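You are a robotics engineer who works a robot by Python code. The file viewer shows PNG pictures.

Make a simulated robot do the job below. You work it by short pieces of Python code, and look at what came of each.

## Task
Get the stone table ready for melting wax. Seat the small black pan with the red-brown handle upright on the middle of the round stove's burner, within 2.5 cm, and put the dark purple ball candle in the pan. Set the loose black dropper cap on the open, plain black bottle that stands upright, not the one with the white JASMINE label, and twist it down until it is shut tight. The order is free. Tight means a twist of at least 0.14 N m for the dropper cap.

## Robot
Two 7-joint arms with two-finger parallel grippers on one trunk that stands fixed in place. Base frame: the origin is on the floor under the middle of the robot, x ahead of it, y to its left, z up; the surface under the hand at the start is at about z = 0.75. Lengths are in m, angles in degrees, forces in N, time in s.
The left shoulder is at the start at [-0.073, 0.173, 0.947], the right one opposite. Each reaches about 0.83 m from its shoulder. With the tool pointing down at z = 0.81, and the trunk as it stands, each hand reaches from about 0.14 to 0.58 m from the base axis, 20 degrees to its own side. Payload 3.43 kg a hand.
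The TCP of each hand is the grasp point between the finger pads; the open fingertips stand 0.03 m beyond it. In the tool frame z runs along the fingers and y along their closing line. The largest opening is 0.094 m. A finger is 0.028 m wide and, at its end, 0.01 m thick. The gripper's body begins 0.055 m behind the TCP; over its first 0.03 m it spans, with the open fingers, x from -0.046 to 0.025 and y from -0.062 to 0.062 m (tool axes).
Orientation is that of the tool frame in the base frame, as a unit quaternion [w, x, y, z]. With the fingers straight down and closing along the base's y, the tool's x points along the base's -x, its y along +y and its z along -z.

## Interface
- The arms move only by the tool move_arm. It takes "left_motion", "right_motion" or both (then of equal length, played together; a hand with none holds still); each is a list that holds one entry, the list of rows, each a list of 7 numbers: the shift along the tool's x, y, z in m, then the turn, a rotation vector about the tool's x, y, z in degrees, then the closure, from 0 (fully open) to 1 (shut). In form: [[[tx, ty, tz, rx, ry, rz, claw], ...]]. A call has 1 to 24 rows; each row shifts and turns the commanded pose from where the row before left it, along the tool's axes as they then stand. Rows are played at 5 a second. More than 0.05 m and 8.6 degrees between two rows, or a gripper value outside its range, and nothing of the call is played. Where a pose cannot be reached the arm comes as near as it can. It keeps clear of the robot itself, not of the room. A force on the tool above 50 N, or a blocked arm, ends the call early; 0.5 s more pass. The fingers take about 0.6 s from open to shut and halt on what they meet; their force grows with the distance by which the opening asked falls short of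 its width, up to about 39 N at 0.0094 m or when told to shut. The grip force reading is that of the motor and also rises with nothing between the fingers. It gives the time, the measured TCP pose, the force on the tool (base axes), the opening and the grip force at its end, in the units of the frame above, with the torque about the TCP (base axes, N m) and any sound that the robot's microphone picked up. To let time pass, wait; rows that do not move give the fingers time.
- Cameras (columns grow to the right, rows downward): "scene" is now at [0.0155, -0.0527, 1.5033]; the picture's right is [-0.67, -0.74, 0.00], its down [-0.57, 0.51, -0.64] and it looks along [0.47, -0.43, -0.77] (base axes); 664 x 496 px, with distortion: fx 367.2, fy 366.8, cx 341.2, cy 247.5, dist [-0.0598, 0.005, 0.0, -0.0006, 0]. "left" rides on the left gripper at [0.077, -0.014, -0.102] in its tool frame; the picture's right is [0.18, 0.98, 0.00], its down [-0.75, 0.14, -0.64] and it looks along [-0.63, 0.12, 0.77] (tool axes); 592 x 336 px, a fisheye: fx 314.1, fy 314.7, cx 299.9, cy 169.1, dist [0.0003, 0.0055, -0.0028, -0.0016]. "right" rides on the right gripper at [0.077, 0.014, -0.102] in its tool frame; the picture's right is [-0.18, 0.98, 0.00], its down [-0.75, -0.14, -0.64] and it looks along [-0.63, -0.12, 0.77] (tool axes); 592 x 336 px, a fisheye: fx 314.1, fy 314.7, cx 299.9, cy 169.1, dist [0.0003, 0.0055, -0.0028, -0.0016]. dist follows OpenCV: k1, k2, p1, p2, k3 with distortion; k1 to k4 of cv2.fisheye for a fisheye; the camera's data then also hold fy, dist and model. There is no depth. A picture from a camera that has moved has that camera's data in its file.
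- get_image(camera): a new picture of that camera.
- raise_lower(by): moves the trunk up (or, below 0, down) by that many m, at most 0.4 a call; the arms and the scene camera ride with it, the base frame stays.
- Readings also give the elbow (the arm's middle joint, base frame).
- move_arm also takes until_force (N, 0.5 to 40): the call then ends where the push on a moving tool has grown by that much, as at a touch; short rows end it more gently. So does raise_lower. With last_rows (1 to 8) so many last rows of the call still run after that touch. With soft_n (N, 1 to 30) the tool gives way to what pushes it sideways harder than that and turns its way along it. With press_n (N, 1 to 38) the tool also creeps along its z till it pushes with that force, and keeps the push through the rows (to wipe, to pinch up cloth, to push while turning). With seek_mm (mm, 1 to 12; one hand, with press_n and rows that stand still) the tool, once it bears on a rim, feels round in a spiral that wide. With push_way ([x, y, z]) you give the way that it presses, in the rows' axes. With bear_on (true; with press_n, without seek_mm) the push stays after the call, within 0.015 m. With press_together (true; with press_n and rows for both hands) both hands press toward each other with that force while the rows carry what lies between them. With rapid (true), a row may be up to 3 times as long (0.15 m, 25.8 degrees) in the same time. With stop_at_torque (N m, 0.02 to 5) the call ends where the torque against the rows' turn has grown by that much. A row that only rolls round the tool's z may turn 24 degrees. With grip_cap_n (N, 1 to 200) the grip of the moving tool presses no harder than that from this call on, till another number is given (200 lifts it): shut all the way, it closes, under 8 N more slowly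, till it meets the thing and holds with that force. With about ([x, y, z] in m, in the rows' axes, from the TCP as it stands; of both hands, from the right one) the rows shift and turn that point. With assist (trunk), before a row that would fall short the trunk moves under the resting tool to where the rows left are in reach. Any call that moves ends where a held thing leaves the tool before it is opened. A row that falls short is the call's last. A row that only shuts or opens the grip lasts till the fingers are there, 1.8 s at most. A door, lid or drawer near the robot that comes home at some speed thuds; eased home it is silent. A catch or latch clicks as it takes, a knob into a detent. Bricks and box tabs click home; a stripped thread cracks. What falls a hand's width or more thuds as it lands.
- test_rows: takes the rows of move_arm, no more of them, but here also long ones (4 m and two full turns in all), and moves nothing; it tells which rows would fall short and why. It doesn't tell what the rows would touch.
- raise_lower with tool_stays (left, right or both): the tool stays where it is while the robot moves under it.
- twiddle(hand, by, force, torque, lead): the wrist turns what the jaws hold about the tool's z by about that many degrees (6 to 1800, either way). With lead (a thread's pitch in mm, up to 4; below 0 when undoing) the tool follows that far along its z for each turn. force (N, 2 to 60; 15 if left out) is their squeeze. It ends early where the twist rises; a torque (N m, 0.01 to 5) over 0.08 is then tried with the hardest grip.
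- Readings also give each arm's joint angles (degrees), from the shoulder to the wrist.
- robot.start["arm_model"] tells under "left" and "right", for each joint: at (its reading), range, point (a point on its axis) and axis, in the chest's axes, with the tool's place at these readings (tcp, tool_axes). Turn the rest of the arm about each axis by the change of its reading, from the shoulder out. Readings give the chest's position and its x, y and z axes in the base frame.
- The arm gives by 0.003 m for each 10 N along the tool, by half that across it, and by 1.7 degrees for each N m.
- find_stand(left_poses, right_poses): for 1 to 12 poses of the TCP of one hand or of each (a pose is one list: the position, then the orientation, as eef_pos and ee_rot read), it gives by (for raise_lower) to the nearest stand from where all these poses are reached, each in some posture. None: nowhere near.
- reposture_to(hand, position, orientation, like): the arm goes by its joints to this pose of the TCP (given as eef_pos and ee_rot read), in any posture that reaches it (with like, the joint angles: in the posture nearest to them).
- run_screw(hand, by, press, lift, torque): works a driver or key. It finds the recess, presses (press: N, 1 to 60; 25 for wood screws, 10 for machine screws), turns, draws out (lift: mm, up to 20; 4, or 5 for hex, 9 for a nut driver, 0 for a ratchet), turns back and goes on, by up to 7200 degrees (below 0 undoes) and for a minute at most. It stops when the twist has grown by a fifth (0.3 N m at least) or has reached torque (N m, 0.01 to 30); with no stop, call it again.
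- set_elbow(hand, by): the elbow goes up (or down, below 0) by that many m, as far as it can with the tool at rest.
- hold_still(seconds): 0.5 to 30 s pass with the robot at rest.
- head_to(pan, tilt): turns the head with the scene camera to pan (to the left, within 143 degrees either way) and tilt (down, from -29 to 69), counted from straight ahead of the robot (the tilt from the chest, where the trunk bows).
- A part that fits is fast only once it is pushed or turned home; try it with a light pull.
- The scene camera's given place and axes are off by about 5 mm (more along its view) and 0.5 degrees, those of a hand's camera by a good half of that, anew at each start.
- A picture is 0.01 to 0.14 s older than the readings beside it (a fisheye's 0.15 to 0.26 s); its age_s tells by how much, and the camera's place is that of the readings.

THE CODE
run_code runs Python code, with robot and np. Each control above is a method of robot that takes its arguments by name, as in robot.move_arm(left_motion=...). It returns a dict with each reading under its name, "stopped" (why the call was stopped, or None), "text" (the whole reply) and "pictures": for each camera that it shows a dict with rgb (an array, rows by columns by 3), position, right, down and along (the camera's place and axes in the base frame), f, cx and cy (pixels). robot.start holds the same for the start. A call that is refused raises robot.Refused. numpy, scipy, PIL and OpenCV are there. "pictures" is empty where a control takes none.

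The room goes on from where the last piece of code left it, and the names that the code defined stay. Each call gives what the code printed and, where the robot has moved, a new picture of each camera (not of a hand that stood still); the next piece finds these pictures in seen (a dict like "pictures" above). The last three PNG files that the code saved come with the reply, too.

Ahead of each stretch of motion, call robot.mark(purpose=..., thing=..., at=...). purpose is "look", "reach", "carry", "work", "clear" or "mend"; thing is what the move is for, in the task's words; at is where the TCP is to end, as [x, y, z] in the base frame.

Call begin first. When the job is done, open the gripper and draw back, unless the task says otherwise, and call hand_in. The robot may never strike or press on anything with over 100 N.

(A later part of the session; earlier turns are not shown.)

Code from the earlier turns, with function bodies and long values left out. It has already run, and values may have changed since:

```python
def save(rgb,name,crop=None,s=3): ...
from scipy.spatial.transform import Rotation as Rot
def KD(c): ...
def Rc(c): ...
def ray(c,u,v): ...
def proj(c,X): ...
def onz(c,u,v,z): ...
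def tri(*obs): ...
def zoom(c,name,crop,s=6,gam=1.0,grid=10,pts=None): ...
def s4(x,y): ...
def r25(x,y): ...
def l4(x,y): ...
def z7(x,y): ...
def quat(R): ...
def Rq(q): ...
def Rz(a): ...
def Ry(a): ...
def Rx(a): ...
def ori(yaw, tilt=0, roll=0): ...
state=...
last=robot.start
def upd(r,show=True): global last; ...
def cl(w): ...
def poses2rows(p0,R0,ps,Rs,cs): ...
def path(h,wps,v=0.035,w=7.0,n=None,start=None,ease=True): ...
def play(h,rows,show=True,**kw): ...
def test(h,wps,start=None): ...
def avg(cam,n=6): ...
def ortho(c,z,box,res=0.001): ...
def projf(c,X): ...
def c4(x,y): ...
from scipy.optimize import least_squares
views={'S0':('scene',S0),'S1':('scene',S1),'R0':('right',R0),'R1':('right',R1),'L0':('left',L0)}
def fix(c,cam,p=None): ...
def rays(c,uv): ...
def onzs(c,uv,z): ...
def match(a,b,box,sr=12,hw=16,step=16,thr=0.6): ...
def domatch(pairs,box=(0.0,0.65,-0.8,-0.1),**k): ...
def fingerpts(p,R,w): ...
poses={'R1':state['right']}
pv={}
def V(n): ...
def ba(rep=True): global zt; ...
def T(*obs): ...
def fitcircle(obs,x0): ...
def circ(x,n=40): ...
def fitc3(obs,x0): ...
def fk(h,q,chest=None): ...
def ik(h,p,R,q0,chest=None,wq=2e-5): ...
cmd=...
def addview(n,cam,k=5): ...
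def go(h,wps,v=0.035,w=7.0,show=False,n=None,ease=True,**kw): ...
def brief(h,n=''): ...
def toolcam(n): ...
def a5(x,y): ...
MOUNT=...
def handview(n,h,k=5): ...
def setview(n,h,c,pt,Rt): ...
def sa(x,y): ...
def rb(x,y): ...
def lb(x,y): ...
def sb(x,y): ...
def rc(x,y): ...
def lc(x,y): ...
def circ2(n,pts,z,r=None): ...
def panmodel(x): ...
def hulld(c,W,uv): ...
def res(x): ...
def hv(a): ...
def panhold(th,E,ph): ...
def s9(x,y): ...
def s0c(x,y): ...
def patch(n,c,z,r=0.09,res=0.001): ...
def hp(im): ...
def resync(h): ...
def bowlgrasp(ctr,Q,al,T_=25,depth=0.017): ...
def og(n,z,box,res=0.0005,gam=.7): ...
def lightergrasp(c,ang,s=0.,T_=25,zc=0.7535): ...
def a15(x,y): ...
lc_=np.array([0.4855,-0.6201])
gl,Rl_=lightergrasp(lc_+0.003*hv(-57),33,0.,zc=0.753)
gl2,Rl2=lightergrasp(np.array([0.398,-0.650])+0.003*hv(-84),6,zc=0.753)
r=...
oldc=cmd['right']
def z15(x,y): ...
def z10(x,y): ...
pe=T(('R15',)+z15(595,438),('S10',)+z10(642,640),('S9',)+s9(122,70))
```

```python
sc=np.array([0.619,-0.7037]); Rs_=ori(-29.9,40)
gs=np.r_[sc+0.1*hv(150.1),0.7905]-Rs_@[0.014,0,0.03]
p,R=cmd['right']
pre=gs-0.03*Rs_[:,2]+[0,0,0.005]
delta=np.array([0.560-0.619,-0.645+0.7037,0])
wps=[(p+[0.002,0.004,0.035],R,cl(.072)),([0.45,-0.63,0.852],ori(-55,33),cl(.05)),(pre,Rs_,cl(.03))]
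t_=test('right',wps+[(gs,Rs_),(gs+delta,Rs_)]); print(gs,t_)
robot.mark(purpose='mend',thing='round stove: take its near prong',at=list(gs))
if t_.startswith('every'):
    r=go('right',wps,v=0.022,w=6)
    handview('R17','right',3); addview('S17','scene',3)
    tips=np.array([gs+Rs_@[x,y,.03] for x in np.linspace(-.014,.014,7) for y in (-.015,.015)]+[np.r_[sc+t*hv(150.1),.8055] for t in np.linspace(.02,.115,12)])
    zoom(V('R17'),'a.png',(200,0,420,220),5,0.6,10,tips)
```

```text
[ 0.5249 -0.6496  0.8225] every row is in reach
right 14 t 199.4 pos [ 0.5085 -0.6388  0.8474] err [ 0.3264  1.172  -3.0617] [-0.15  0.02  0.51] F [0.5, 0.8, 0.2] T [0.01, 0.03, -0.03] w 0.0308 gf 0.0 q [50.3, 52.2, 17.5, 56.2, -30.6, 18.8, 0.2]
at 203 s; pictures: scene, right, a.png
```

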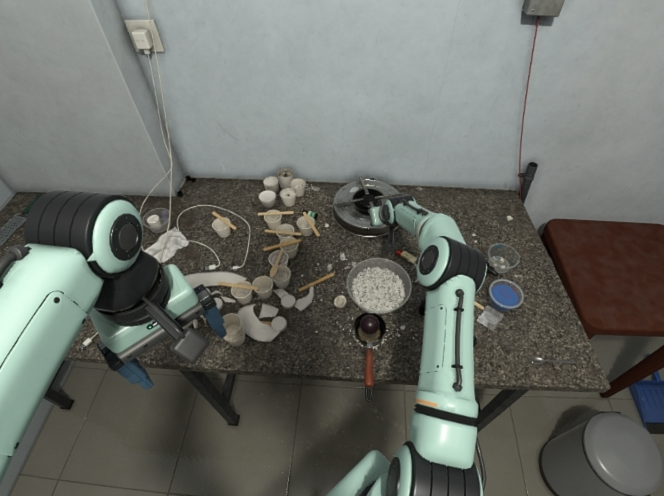

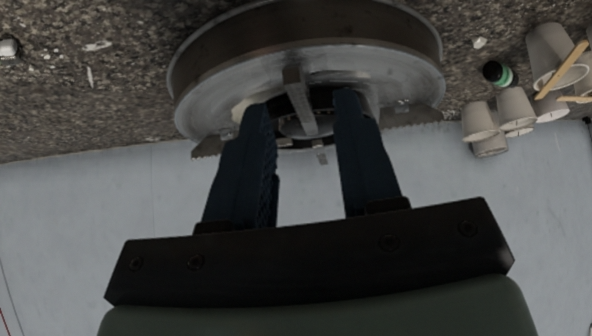

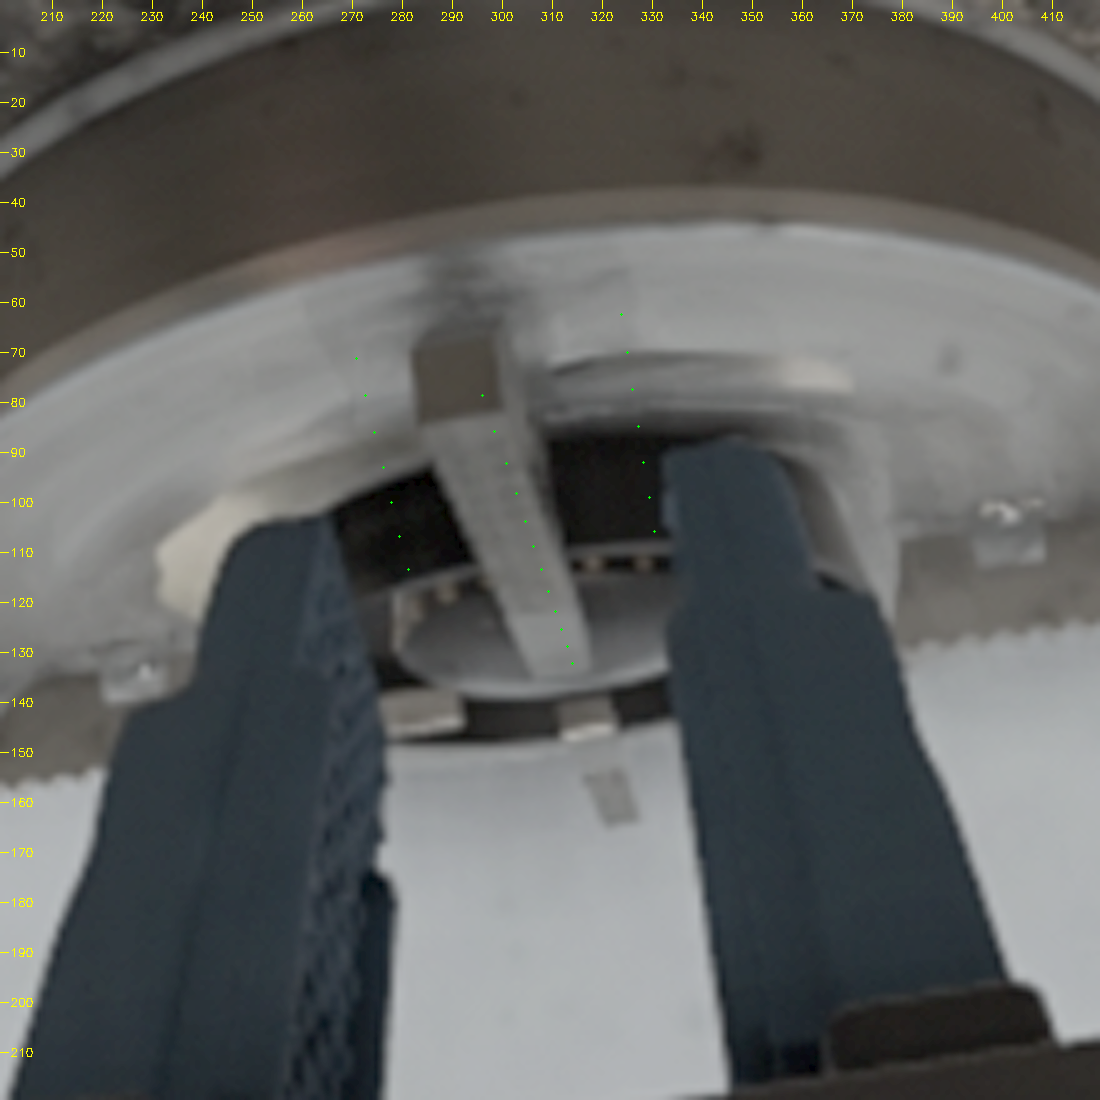

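```python
cmd['right']=(cmd['right'][0]+[0,0.0005,-0.002],cmd['right'][1])
gs=gs-0.0015*Rs_[:,1]
r=go('right',[(gs,Rs_,cl(.026))],v=0.01,until_force=4)
print(r['stopped'])
if np.linalg.norm(state['right'][0]-gs)<0.008:
    r=play('right',[[0,0,0,0,0,0,1]],show=False); brief('right')
```

```text
right 5 t 207.8 pos [ 0.5222 -0.6504  0.8215] err [-1.9428  0.485  -0.9804] [-0.15  0.02  0.51] F [0.1, -0.7, 0.9] T [-0.01, -0.02, 0.01] w 0.0263 gf 0.0 q [49.7, 60.8, 20.2, 43.3, -30.1, 23.2, -4.3]
None
right  t 208.8 pos [ 0.522  -0.6506  0.8216] err [-2.1428  0.285  -0.8804] [-0.17 -0.08  0.51] F [-0.5, 0.0, -0.2] T [-0.04, 0.03, -0.02] w 0.0089 gf 38.8 q [49.7, 60.8, 20.1, 43.4, -30.1, 23.1, -4.2]
at 209 s; pictures: scene, right
```

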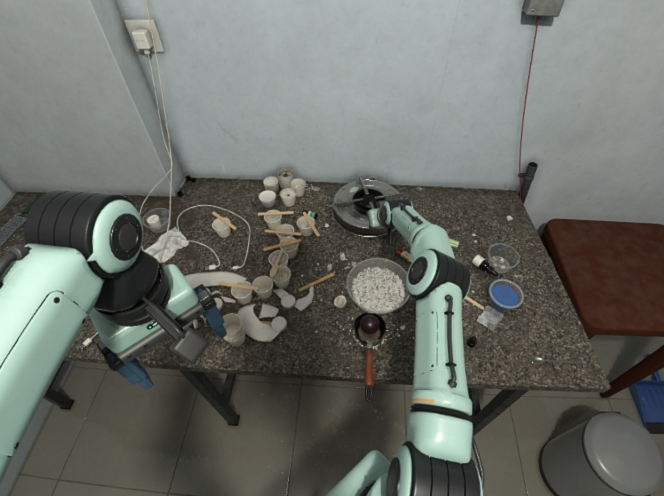

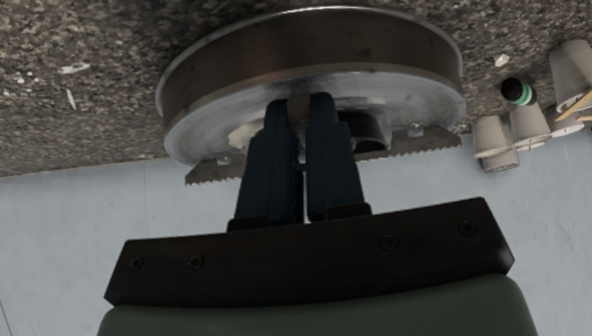

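```python
robot.mark(purpose='mend',thing='round stove: slide it back to its place',at=list(gs+delta))
r=go('right',[(gs+delta*0.35+[0,0,0.0005],Rs_,1)],v=0.005,until_force=32)
```

```text
right 8 t 211.9 pos [ 0.5027 -0.6307  0.822 ] err [-0.7928 -0.36   -0.9804] [-0.11 -0.14  0.28] F [1.9, -1.2, -3.1] T [-0.19, -0.26, -0.09] w 0.009 gf 38.7 q [49.6, 53.1, 14.5, 59.5, -30.7, 14.0, 2.1]
at 212 s; pictures: scene, right
```

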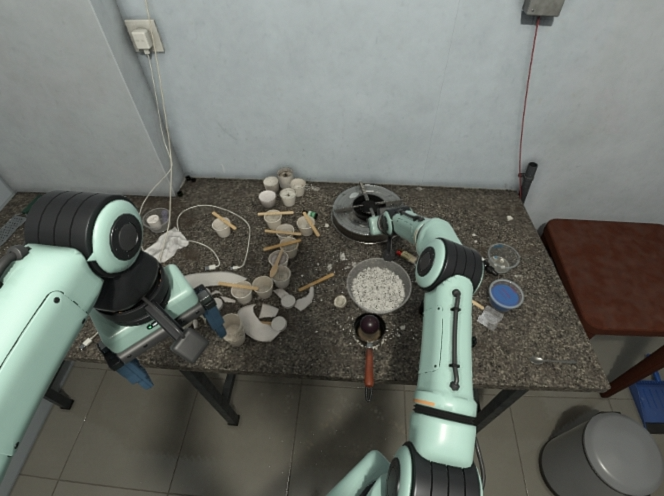

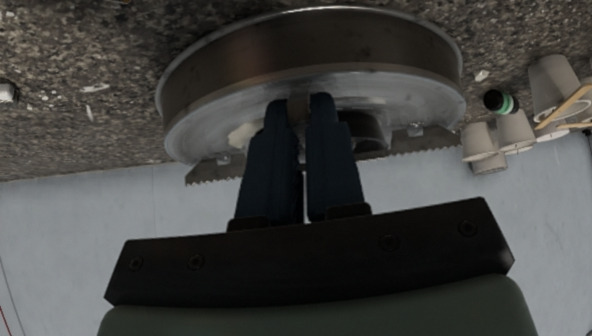

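```python
r=go('right',[(gs+delta+[0,0,0.0],Rs_,1)],v=0.006,until_force=25)
if not r['stopped']:
    r=play('right',[[0,0,0,0,0,0,cl(.03)]],show=False); brief('right')
addview('S18','scene',4); handview('R18','right',2)
zoom(V('S18'),'a.png',(325,180,450,300),8,0.7,10,np.vstack([circ([.553,-.6455,.786,.116],60),circ([.3625,-.4874,.808,.0856],60)]))
zoom(V('S18'),'b.png',(340,305,400,405),10,0.6,10)
```

```text
right 12 t 217.3 pos [ 0.4658 -0.5929  0.8215] err [ 0.6572 -0.715  -0.9804] [-0.14 -0.24  0.29] F [2.1, -2.5, -0.4] T [-0.01, 0.05, -0.12] w 0.009 gf 39.0 q [44.6, 43.6, 3.1, 79.8, -29.6, 1.0, 8.7]
right  t 218.2 pos [ 0.464  -0.5904  0.822 ] err [-1.1428  1.785  -0.4804] [0.09 0.03 0.19] F [0.7, -0.3, -0.4] T [-0.04, 0.01, 0.02] w 0.03 gf 0.0 q [44.7, 43.4, 3.4, 80.0, -29.5, 1.5, 8.7]
at 222 s; pictures: scene, right, a.png, b.png
```

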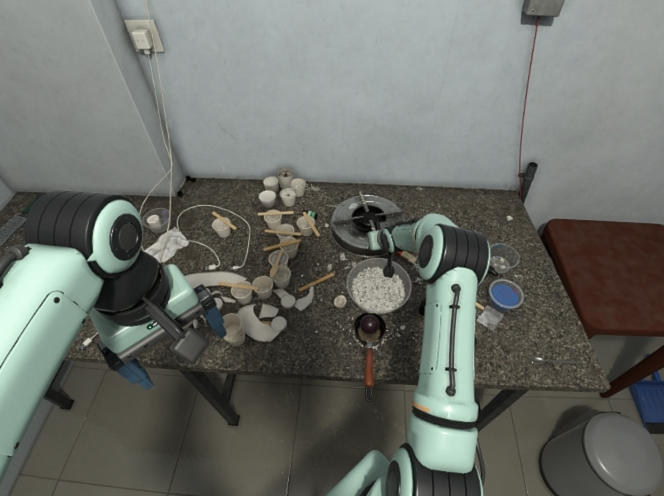

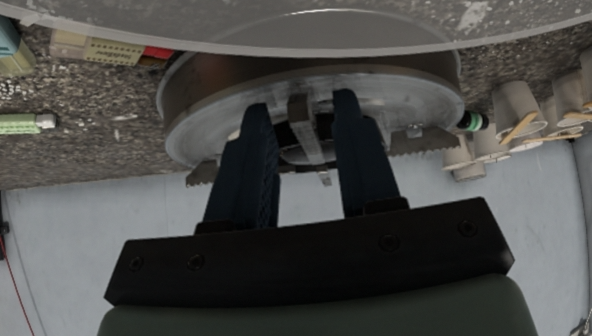

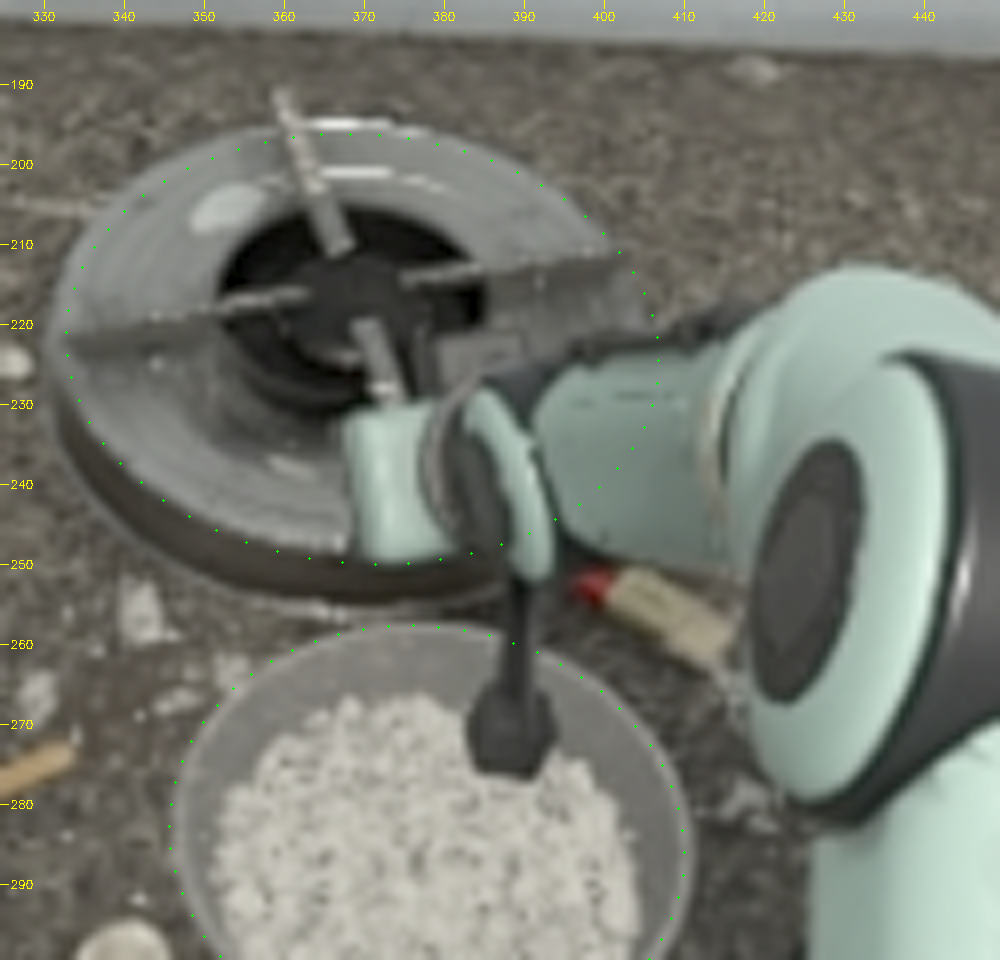

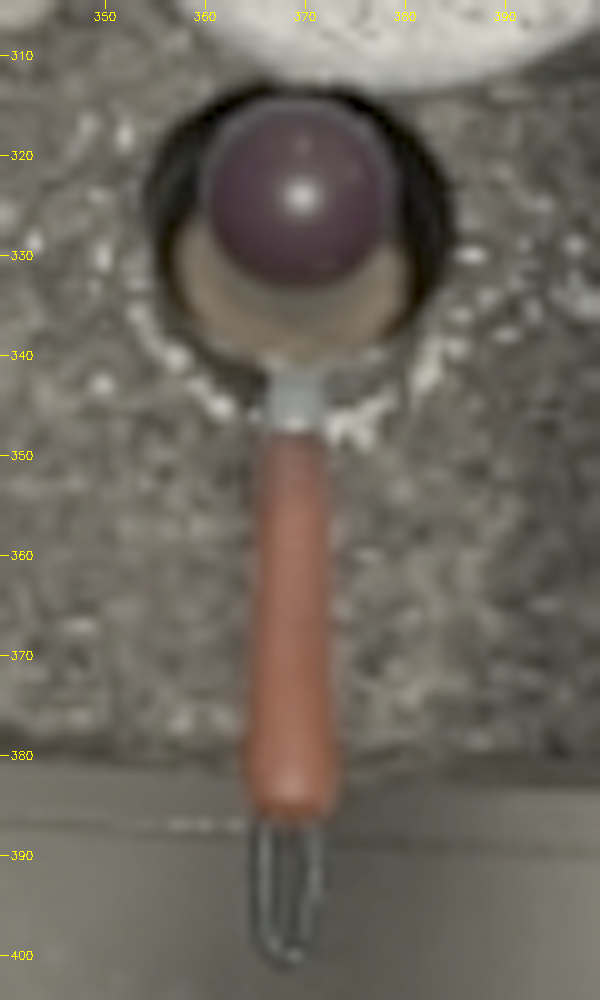

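```python
def b18(x,y): return (340+x/10-.5,305+y/10-.5)
c=V('S18')
rim18=[b18(*p) for p in [(143,215),(165,145),(220,100),(300,83),(385,110),(435,160),(455,235)]]
print(circ2('S18',rim18,.789,.040) , [onz(c,*b18(*p),.787) for p in [(297,432),(290,815)]])
X=onzs(c,np.array(rim18),.789); s=least_squares(lambda x:np.hypot(X[:,0]-x[0],X[:,1]-x[1])-.04,[.29,-.385]); pan2=s.x; print(pan2,s.fun.std())
h1,h2=[onz(c,*b18(*p),.787)[:2] for p in [(297,432),(290,815)]]; PH=np.degrees(np.arctan2(*(h2-h1)[::-1])); print(PH,h1-0.056*hv(PH))
def s18(x,y): return (325+x/8-.5,180+y/8-.5)
P4=np.array([onz(c,*s18(*p),.8055)[:2] for p in [(308,293),(402,277),(340,247),(367,322)]]); stove=P4.mean(0); print('stove',stove,P4)
def bodygrasp(ctr,ph,z0,T_):
    R=ori(ph-180,T_); return np.r_[ctr,z0+0.038]-R@[0,0,0.0155],R
for T_ in (35,38,40,42):
    g1,R1_=bodygrasp(pan2,PH,.751,T_); g2,R2_=bodygrasp(stove,150,.8055,T_)
    wps=[(cmd['right'][0]+[-.015,.01,.04],cmd['right'][1]),([.36,-.47,.89],ori(-40,T_)),(g1-.03*R1_[:,2]+[0,0,.025],R1_),(g1,R1_),(g1+[-.01,.01,.07],R1_),([.42,-.51,.89],ori(-38,T_)),(g2+[0,0,.02],R2_),(g2,R2_)]
    print(T_,g1,g2,test('right',wps))
    print(ik('right',g1,R1_,np.array([20,20,0,130,-100,30,100.]))[0].round(),ik('right',g2,R2_,np.array([40,50,0,50,-20,30,0.]))[0].round())
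```

```text
(array([ 0.3239, -0.4258]), np.float64(0.0187)) [array([ 0.2521, -0.3498,  0.787 ]), array([ 0.1865, -0.284 ,  0.787 ])]
[ 0.2909 -0.388 ] 0.0004508359486598127
134.90629198072295 [ 0.2916 -0.3895]
stove [ 0.562  -0.6483] [[ 0.5705 -0.6315]
 [ 0.5527 -0.6652]
 [ 0.5805 -0.6585]
 [ 0.5443 -0.6378]]
35 [ 0.2847 -0.3817  0.8017] [ 0.5543 -0.6438  0.8562] right hand would fall short: row 7, 8 (row 7: the arm is stretched; short by 0.007 m and 0.0 degrees; no clear posture reaches the last pose from here; it does with the tool turned by [-15.0, -26.0, 0.0] degrees about the base axes; with assist the robot looks for a place from which the rows are in reach)
[  45.   30.   15.  142. -149.   48.  152.] [ 40.  71.   8.  13. -14.  45. -11.]
38 [ 0.2842 -0.3813  0.8012] [ 0.5537 -0.6435  0.8557] right hand would fall short: row 3, 5 (row 3: joint 4 at its end (1 is at the shoulder); short by 0.011 m and 0.0 degrees; another posture of the arm reaches the last pose; with assist the robot looks for a place from which the rows are in reach)
[  44.   31.   14.  143. -152.   53.  155.] [ 41.  66.   9.  23. -15.  38. -11.]
40 [ 0.2839 -0.381   0.8009] [ 0.5534 -0.6433  0.8554] right hand would fall short: row 3, 5 (row 3: joint 4 at its end (1 is at the shoulder); short by 0.017 m and 1.0 degrees; another posture of the arm reaches the last pose; with assist the robot looks for a place from which the rows are in reach)
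[  44.   32.   14.  144. -154.   56.  157.] [ 42.  63.   9.  31. -16.  31.  -9.]
42 [ 0.2836 -0.3807  0.8005] [ 0.553  -0.6431  0.855 ] right hand would fall short: row 3, 4, 5 (row 3: joint 4 at its end (1 is at the shoulder); short by 0.023 m and 1.0 degrees; another posture of the arm reaches the last pose; with assist the robot looks for a place from which the rows are in reach)
[  44.   34.   13.  144. -156.   60.  158.] [ 42.  61.   9.  37. -16.  26.  -8.]
at 227 s; pictures: scene
```

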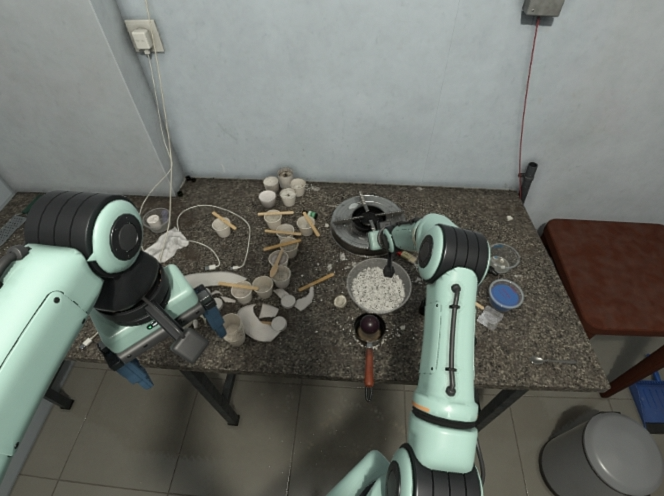

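```python
stove=np.array([0.5605,-0.6465]); TB=40
pan2=np.array([0.2912,-0.3885]); PH=134.9
g1,Rg1=bodygrasp(pan2,PH,.751,TB); g2,Rg2=bodygrasp(stove,150,.8055,TB)
p,R=cmd['right']
wps=[(p+[-.016,.01,.036],ori(-31,38),cl(.035)),([.37,-.485,.885],ori(-39,32),cl(.08)),(g1+[0.003,-0.003,0.045],ori(PH-180,32),0)]
lift=[(g1+[0.006,0.007,0.004],Rg1,1),(g1+[0.02,0.023,0.018],Rg1,1),(g1+[0.04,0.02,0.06],Rg1,1),(g1+[0.08,-0.03,0.088],ori(-43,TB),1),([.45,-.54,.89],ori(-35,TB),1),(g2+[0,0,.022],Rg2,1),(g2,Rg2,1)]
t_=test('right',wps+[(g1+[0.001,-0.001,.022],ori(PH-180,37)),(g1,Rg1)]+lift); print(t_)
if t_.startswith('every'):
    robot.mark(purpose='reach',thing='small black pan, by its body',at=list(g1))
    r=go('right',wps,v=0.026,w=5)
    handview('R19','right',3)
    domatch([('R19','S5'),('R19','R3'),('R19','S18')],box=(0.1,0.6,-0.7,-0.2),sr=6,thr=.55); ba(False)
    zoom(V('R19'),'a.png',(170,0,450,200),5,0.5,10,np.vstack([circ([*pan2,.789,.04]),fingerpts(g1,Rg1,.094)]))
```

```text
every row is in reach
right 15 t 231.5 pos [ 0.2828 -0.3851  0.846 ] err [-4.3673 -0.6573  0.1263] [-0.59  0.12  0.31] F [0.9, 0.0, -0.8] T [0.02, 0.0, 0.02] w 0.0919 gf 0.1 q [-24.4, 33.2, -61.7, 141.9, -6.2, -24.9, 26.5]
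R19 S5 1; R19 R3 0; R19 S18 8; 
{'scene': array([-0.0056, -0.0046, -0.0057, -0.0014, -0.0019, -0.0074]), 'right': array([-0.0012, -0.0006, -0.001 ,  0.0024, -0.0012, -0.0023]), 'left': array([-0.0016,  0.0002,  0.0018,  0.0002, -0.0005, -0.0025])} 0.749508524704891 [ 0.0008 -0.0007]
{'R0': array([ 0.001 ,  0.001 ,  0.0003,  0.002 , -0.0018,  0.0021]), 'R1': array([-0.0006,  0.0008,  0.0011,  0.0056, -0.0006, -0.0032]), 'L0': array([-0.0002,  0.    ,  0.0002,  0.0001, -0.0002, -0.0009]), 'R2': array([-0.0013, -0.0001,  0.0001,  0.0028, -0.0007,  0.0004]), 'R3': array([-0.0004,  0.0001, -0.0012,  0.0006,  0.0017, -0.0053]), 'R4': array([ 0.0001,  0.0004,  0.0005,  0.001 , -0.0025, -0.0007]), 'R5': array([ 0., -0.,  0., -0.,  0., -0.]), 'R6': array([-0., -0.,  0., -0., -0., -0.]), 'L6': array([0., 0., 0., 0., 0., 0.]), 'R7': array([ 0.0002,  0.0003, -0.0017, -0.0038,  0.0014, -0.0006]), 'L7': array([-0.,  0., -0.,  0.,  0., -0.]), 'R8': array([-0.0001, -0.0008, -0.0009,  0.0021, -0.0018,  0.0032]), 'R9': array([-0.0002, -0.0002, -0.    ,  0.0006, -0.0002, -0.0003]), 'R10': array([ 0.0009, -0.0004,  0.0009, -0.0039, -0.0006,  0.0007]), 'R11': array([ 0.0008,  0.0002, -0.0001, -0.0063,  0.0017,  0.0034]), 'R12': array([ 0., -0., -0., -0., -0.,  0.]), 'R13': array([-0.,  0.,  0.,  0., -0.,  0.]), 'R14': array([-0.0007, -0.0003, -0.0006,  0.001 ,  0.003 , -0.0019]), 'R15': array([-0.0005, -0.0008, -0.0006, -0.0034,  0.0036, -0.0022]), 'R16': array([ 0.,  0.,  0.,  0.,  0., -0.]), 'R17': array([ 0.,  0., -0., -0.,  0.,  0.]), 'R18': array([ 0.,  0.,  0.,  0., -0.,  0.]), 'R19': array([ 0.0001,  0.001 ,  0.0027, -0.0004, -0.0052,  0.0028])}
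at 231 s; pictures: scene, right, a.png
```

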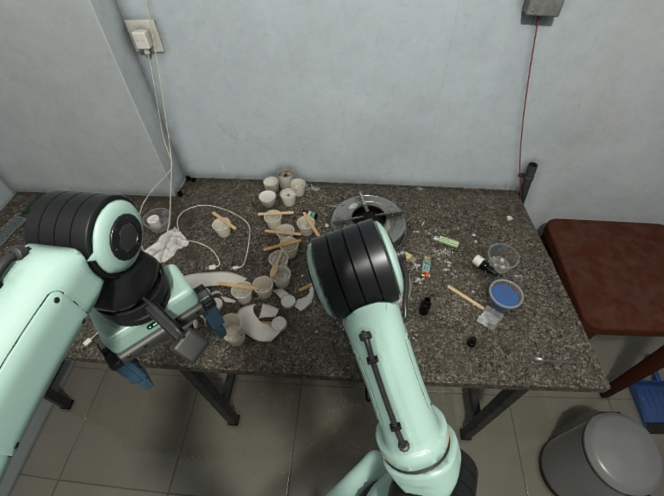

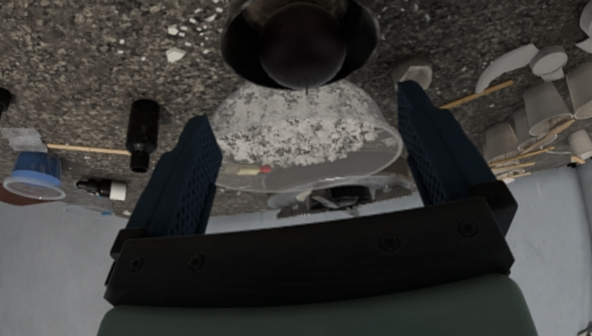

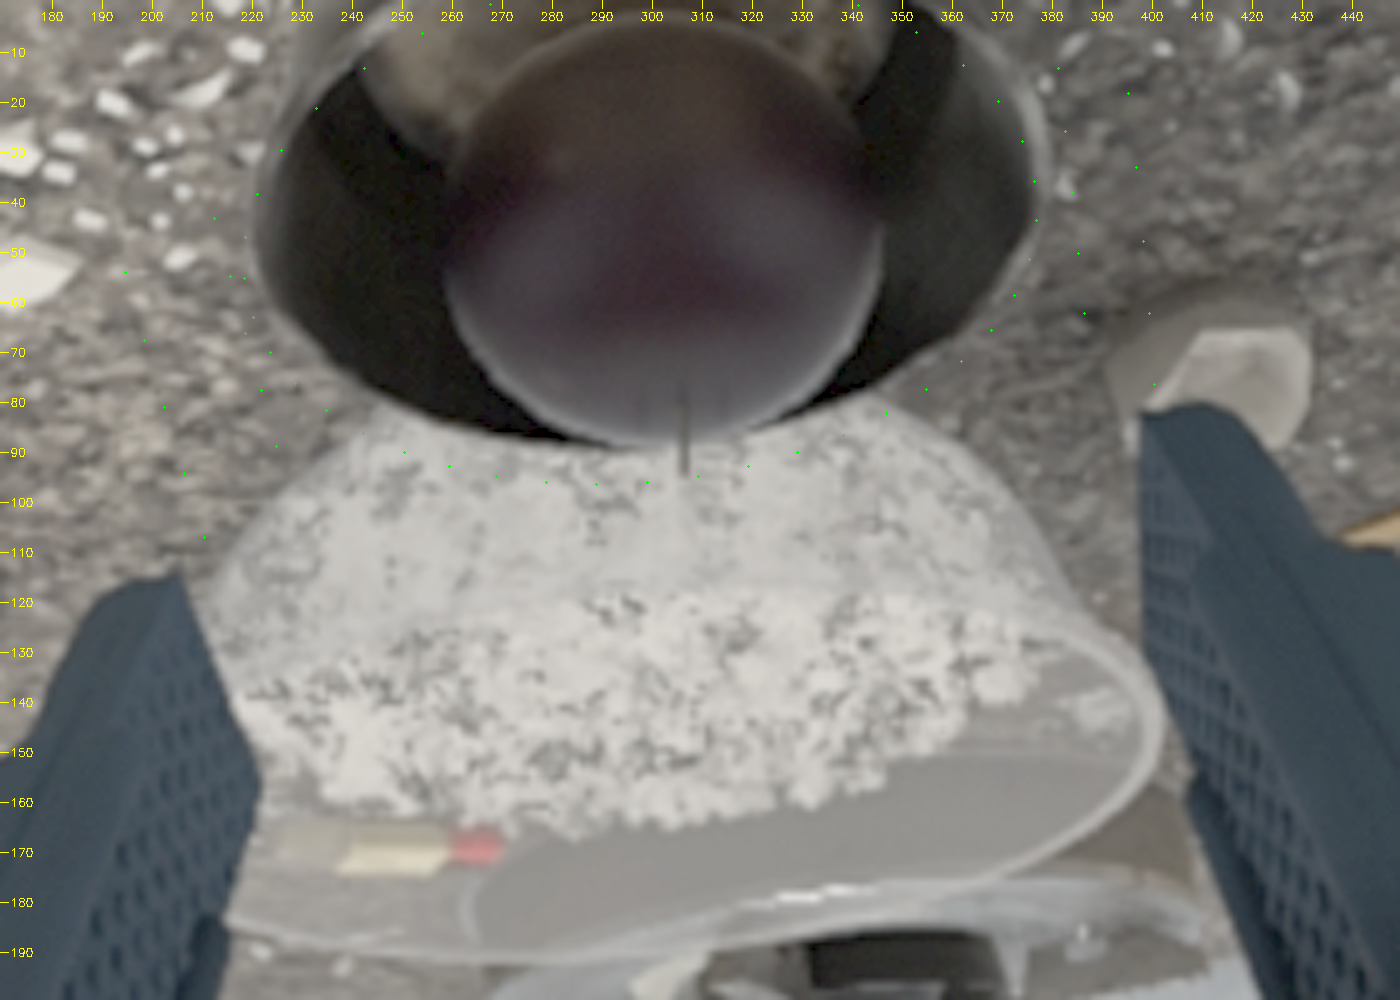

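```python
def a19(x,y): return (170+x/5-.5,y/5-.5)
rim19=np.array([a19(*p) for p in [(252,210),(275,295),(340,375),(450,425),(600,450),(850,405),(950,340),(1020,255),(1052,150),(1020,60),(940,0),(280,110),(350,35)]])
pv['R19']=np.zeros(6)
def fitrim(c,uv,r,x0):
    def res(x):
        X=onzs(c,uv,x[2]); return np.hypot(X[:,0]-x[0],X[:,1]-x[1])-r
    s=least_squares(res,x0); return s.x,s.fun.std()
for r_ in (.0395,.040,.0405):
    x,sd=fitrim(V('R19'),rim19,r_,[.29,-.388,.789]); print(r_,x,sd,'rel',x-poses['R19'][0])
print(poses['R19'][0],cmd['right'][0]); oldc=cmd['right']; resync('right'); print(cmd['right'][0]); meas=cmd['right']; cmd['right']=oldc
```

```text
0.0395 [ 0.2882 -0.3814  0.7871] 0.000477302679543106 rel [ 0.0028  0.003  -0.0587]
0.04 [ 0.2892 -0.3826  0.7858] 0.0004833444856180964 rel [ 0.0038  0.0019 -0.06  ]
0.0405 [ 0.2902 -0.3837  0.7845] 0.0004893862916867065 rel [ 0.0048  0.0007 -0.0613]
[ 0.2854 -0.3844  0.8458] [ 0.2872 -0.3844  0.8459]
right [ 0.2828 -0.3851  0.846 ] [ 0.2847 -0.3838  0.8457] [ 0.2843 -0.3861  0.8455]
[ 0.2839 -0.385   0.8457]
at 231 s; pictures: none, as the robot has not moved
```

```python
g1,Rg1=bodygrasp(np.array([0.2918,-0.385]),PH,.750,TB)
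r=go('right',[(g1+[0.001,-0.001,.022],ori(PH-180,37),0),(g1,Rg1,0)],v=0.012,w=3,until_force=4)
print(r['stopped'])
if not r['stopped']:
    r=play('right',[[0,0,0,0,0,0,1]],show=False,grip_cap_n=200); brief('right')
    handview('R20','right',3); addview('S20','scene',2)
    zoom(V('R20'),'a.png',(170,0,450,230),5,0.5,10,circ([0.289,-0.385,.787,.04]))
```

```text
right 6 t 233.9 pos [ 0.2826 -0.3779  0.7999] err [-2.1673  0.0427  0.0263] [-0.16  0.1   0.25] F [-0.6, -0.3, 0.6] T [-0.05, 0.0, -0.01] w 0.0919 gf 0.2 q [-16.6, 48.3, -52.8, 143.9, 0.7, -46.5, 31.2]
None
right  t 234.9 pos [ 0.2824 -0.378   0.8   ] err [-2.3673 -0.0573  0.1263] [-0.04  0.01  0.15] F [1.1, -0.5, -1.5] T [0.0, -0.05, -0.02] w 0.0799 gf 38.8 q [-16.5, 48.2, -52.7, 144.0, 0.5, -46.7, 31.3]
at 235 s; pictures: scene, right, a.png
```

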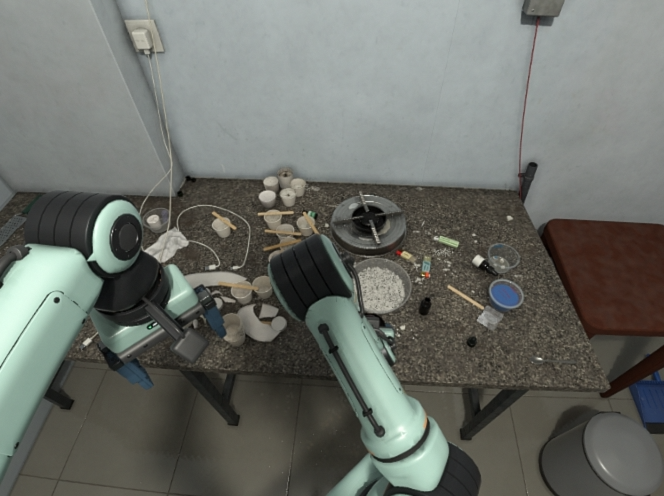

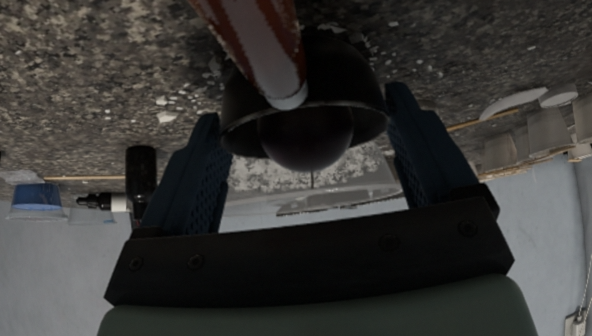

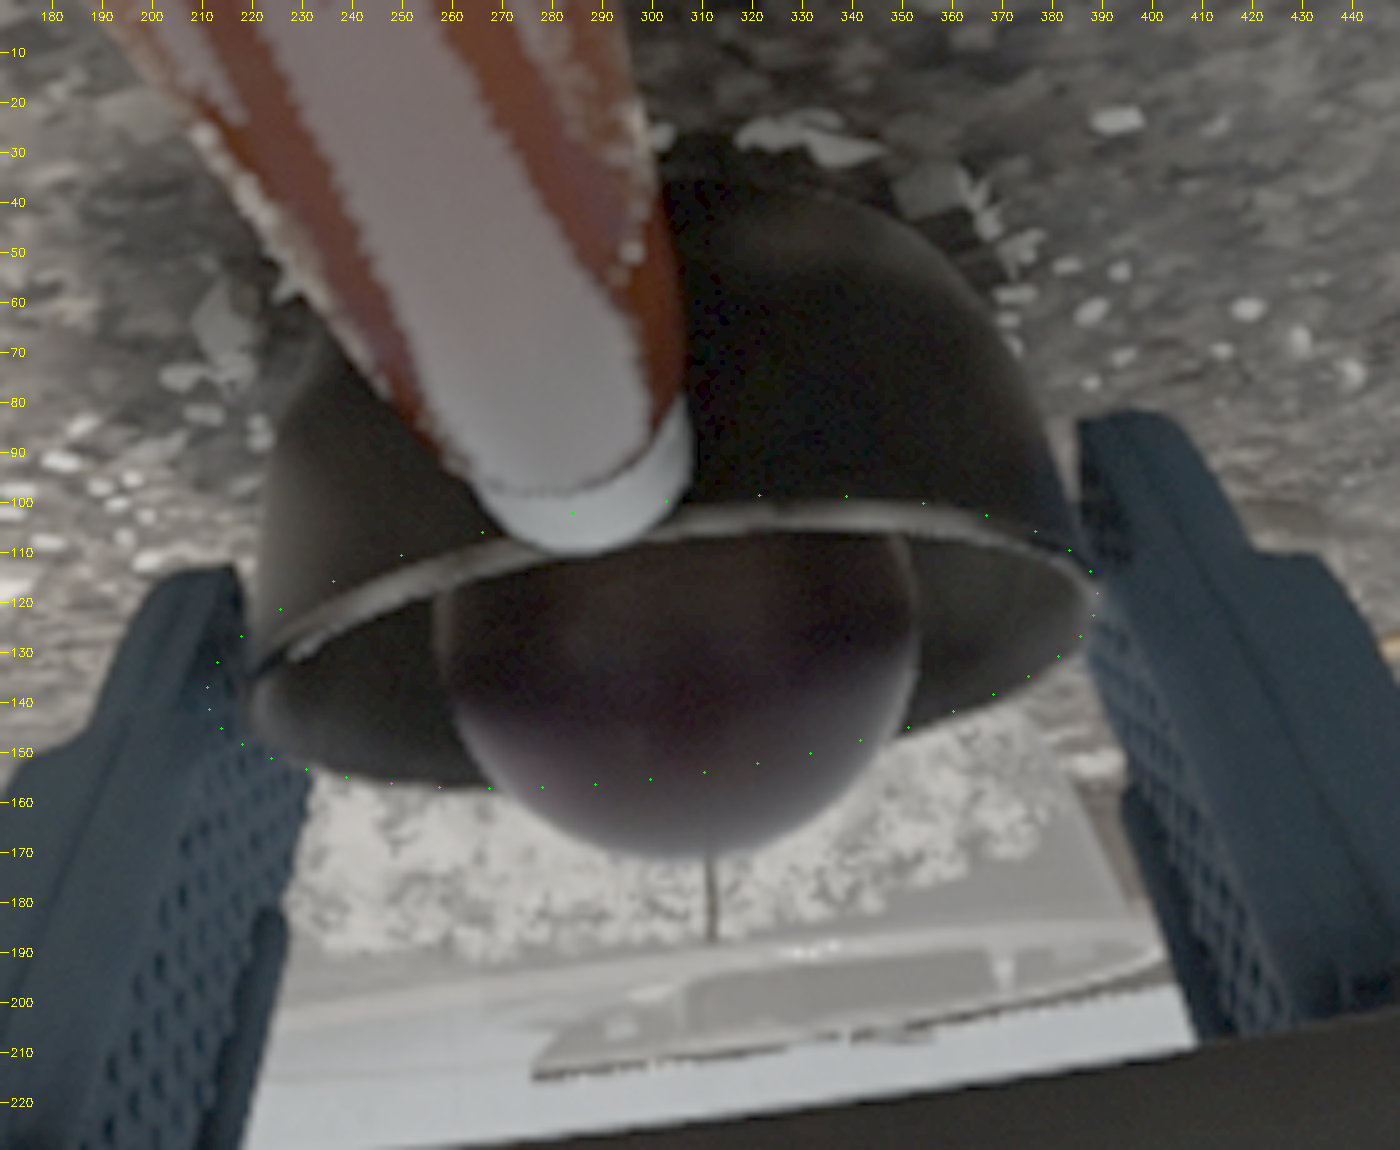

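```python
def toolview(n):
    h,c=views[n]; mp,mR=MOUNT[h]; d=dict(c); d['position']=mp.copy(); d['right'],d['down'],d['along']=mR.T
    return fix(d,h)
rim20=np.array([a19(*p) for p in [(255,670),(330,620),(430,570),(700,505),(850,500),(980,515),(1070,560),(1095,610),(1040,670),(930,720),(460,787),(330,772),(262,735)]])
def rimtool(n,uv):
    c=toolview(n); d=rays(c,uv); R=poses[n][1]
    def res(x):
        nrm=R.T@Rot.from_rotvec([x[3],x[4],0]).apply([0,0,1]); X=c['position']+d*(((x[:3]-c['position'])@nrm)/(d@nrm))[:,None]
        return np.linalg.norm(X-x[:3],axis=1)-.04
    s=least_squares(res,[0,0,.016,0,0]); return s.x,s.fun.std()
rt=rimtool('R20',rim20); print(rt)
lift=[(g1+[0.006,0.007,0.004],Rg1,1),(g1+[0.02,0.023,0.018],Rg1,1),(g1+[0.03,0.028,0.036],Rg1,1)]
t_=test('right',lift); print(t_)
robot.mark(purpose='carry',thing='small black pan with the ball candle',at=list(g2))
r=go('right',lift,v=0.012)
handview('R21','right',3)
A=views['R20'][1]['rgb'];B=views['R21'][1]['rgb']
save((255*(np.hstack([A[0:230,170:450],B[0:230,170:450]])/255.)**.5).astype(np.uint8),'a.png',None,3)
```

```text
(array([-0.0029,  0.0001,  0.0212, -0.0142,  0.0072]), np.float64(0.00047228434635157476))
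every row is in reach
right 7 t 236.7 pos [ 0.3131 -0.3497  0.8342] err [-1.6673  0.2427 -1.6737] [-0.14  0.05  0.11] F [0.2, 0.2, -2.5] T [0.01, 0.04, 0.01] w 0.0799 gf 38.8 q [-29.5, 43.4, -57.0, 142.8, 8.3, -35.3, 27.3]
at 237 s; pictures: scene, right, a.png
```

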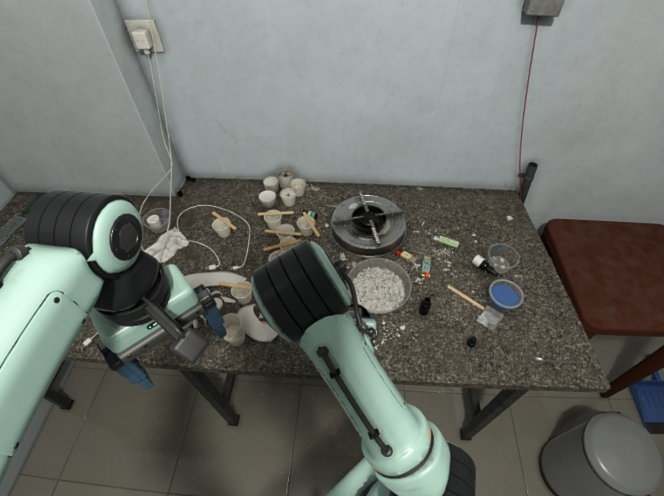

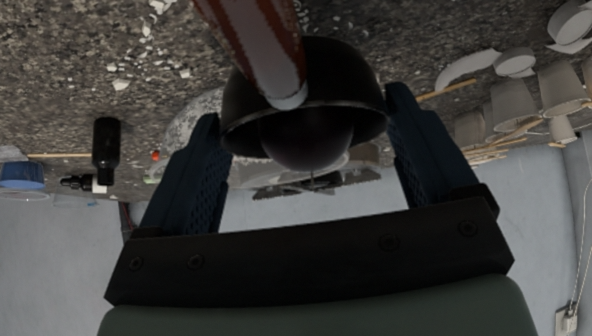

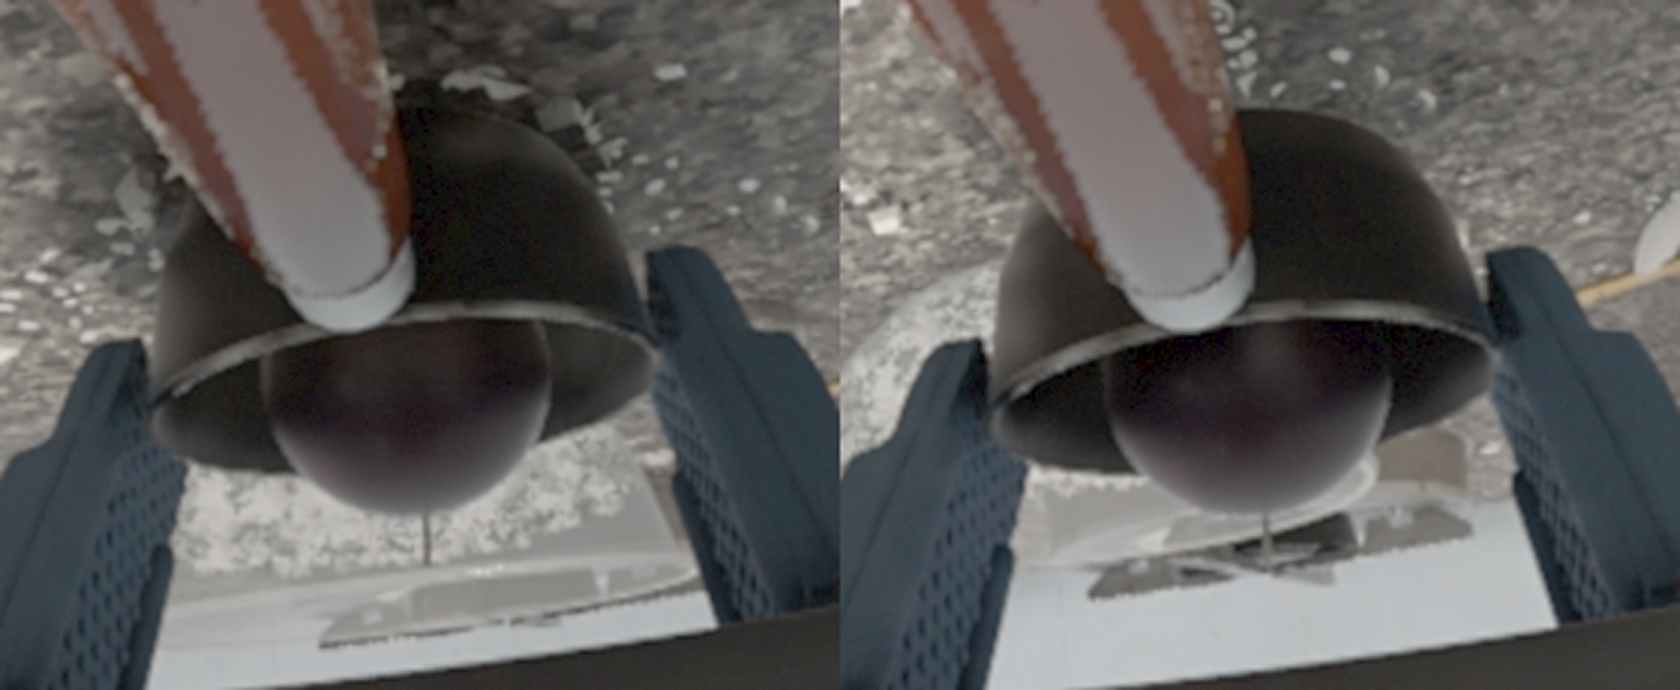

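```python
Rg2=ori(-30,TB); rc_t=rt[0][:3]
g2=np.r_[stove-(Rg2@rc_t)[:2],0.8555]; print(g2)
wps=[([.338,-.352,.868],Rg1,1),([.385,-.41,.892],ori(-42,TB),1),([.47,-.54,.893],ori(-35,TB),1),(g2+[0,0,.022],Rg2,1)]
rows=path('right',wps,v=0.02,w=4,start=cmd['right']); print(len(rows))
t_=robot.test_rows(right_motion=[rows[:24]])['text']; print(t_)
if t_.startswith('every') and len(rows)<=24:
    r=go('right',wps,v=0.02,w=4)
    handview('R22','right',3); addview('S22','scene',4)
    cr=np.array([np.r_[stove+t*hv(a),.8055] for a in (150,60,-30,-120) for t in np.linspace(.02,.115,8)])
    zoom(V('R22'),'a.png',(150,0,470,230),4,0.55,10,cr)
    zoom(V('S22'),'b.png',(325,180,420,265),10,0.7,10,cr)
    zoom(V('S20'),'c.png',(325,180,420,265),10,0.7,10,cr)
```

```text
[ 0.5467 -0.6387  0.8555]
24
every row is in reach
right 24 t 242.0 pos [ 0.5485 -0.6369  0.878 ] err [1.7963 1.7762 0.5   ] [-0.16  0.36  0.19] F [-1.1, 0.3, -2.5] T [0.0, 0.02, -0.01] w 0.0799 gf 38.4 q [42.3, 57.0, 10.3, 39.5, -19.2, 29.2, -6.1]
at 242 s; pictures: scene, right, a.png, b.png, c.png
```

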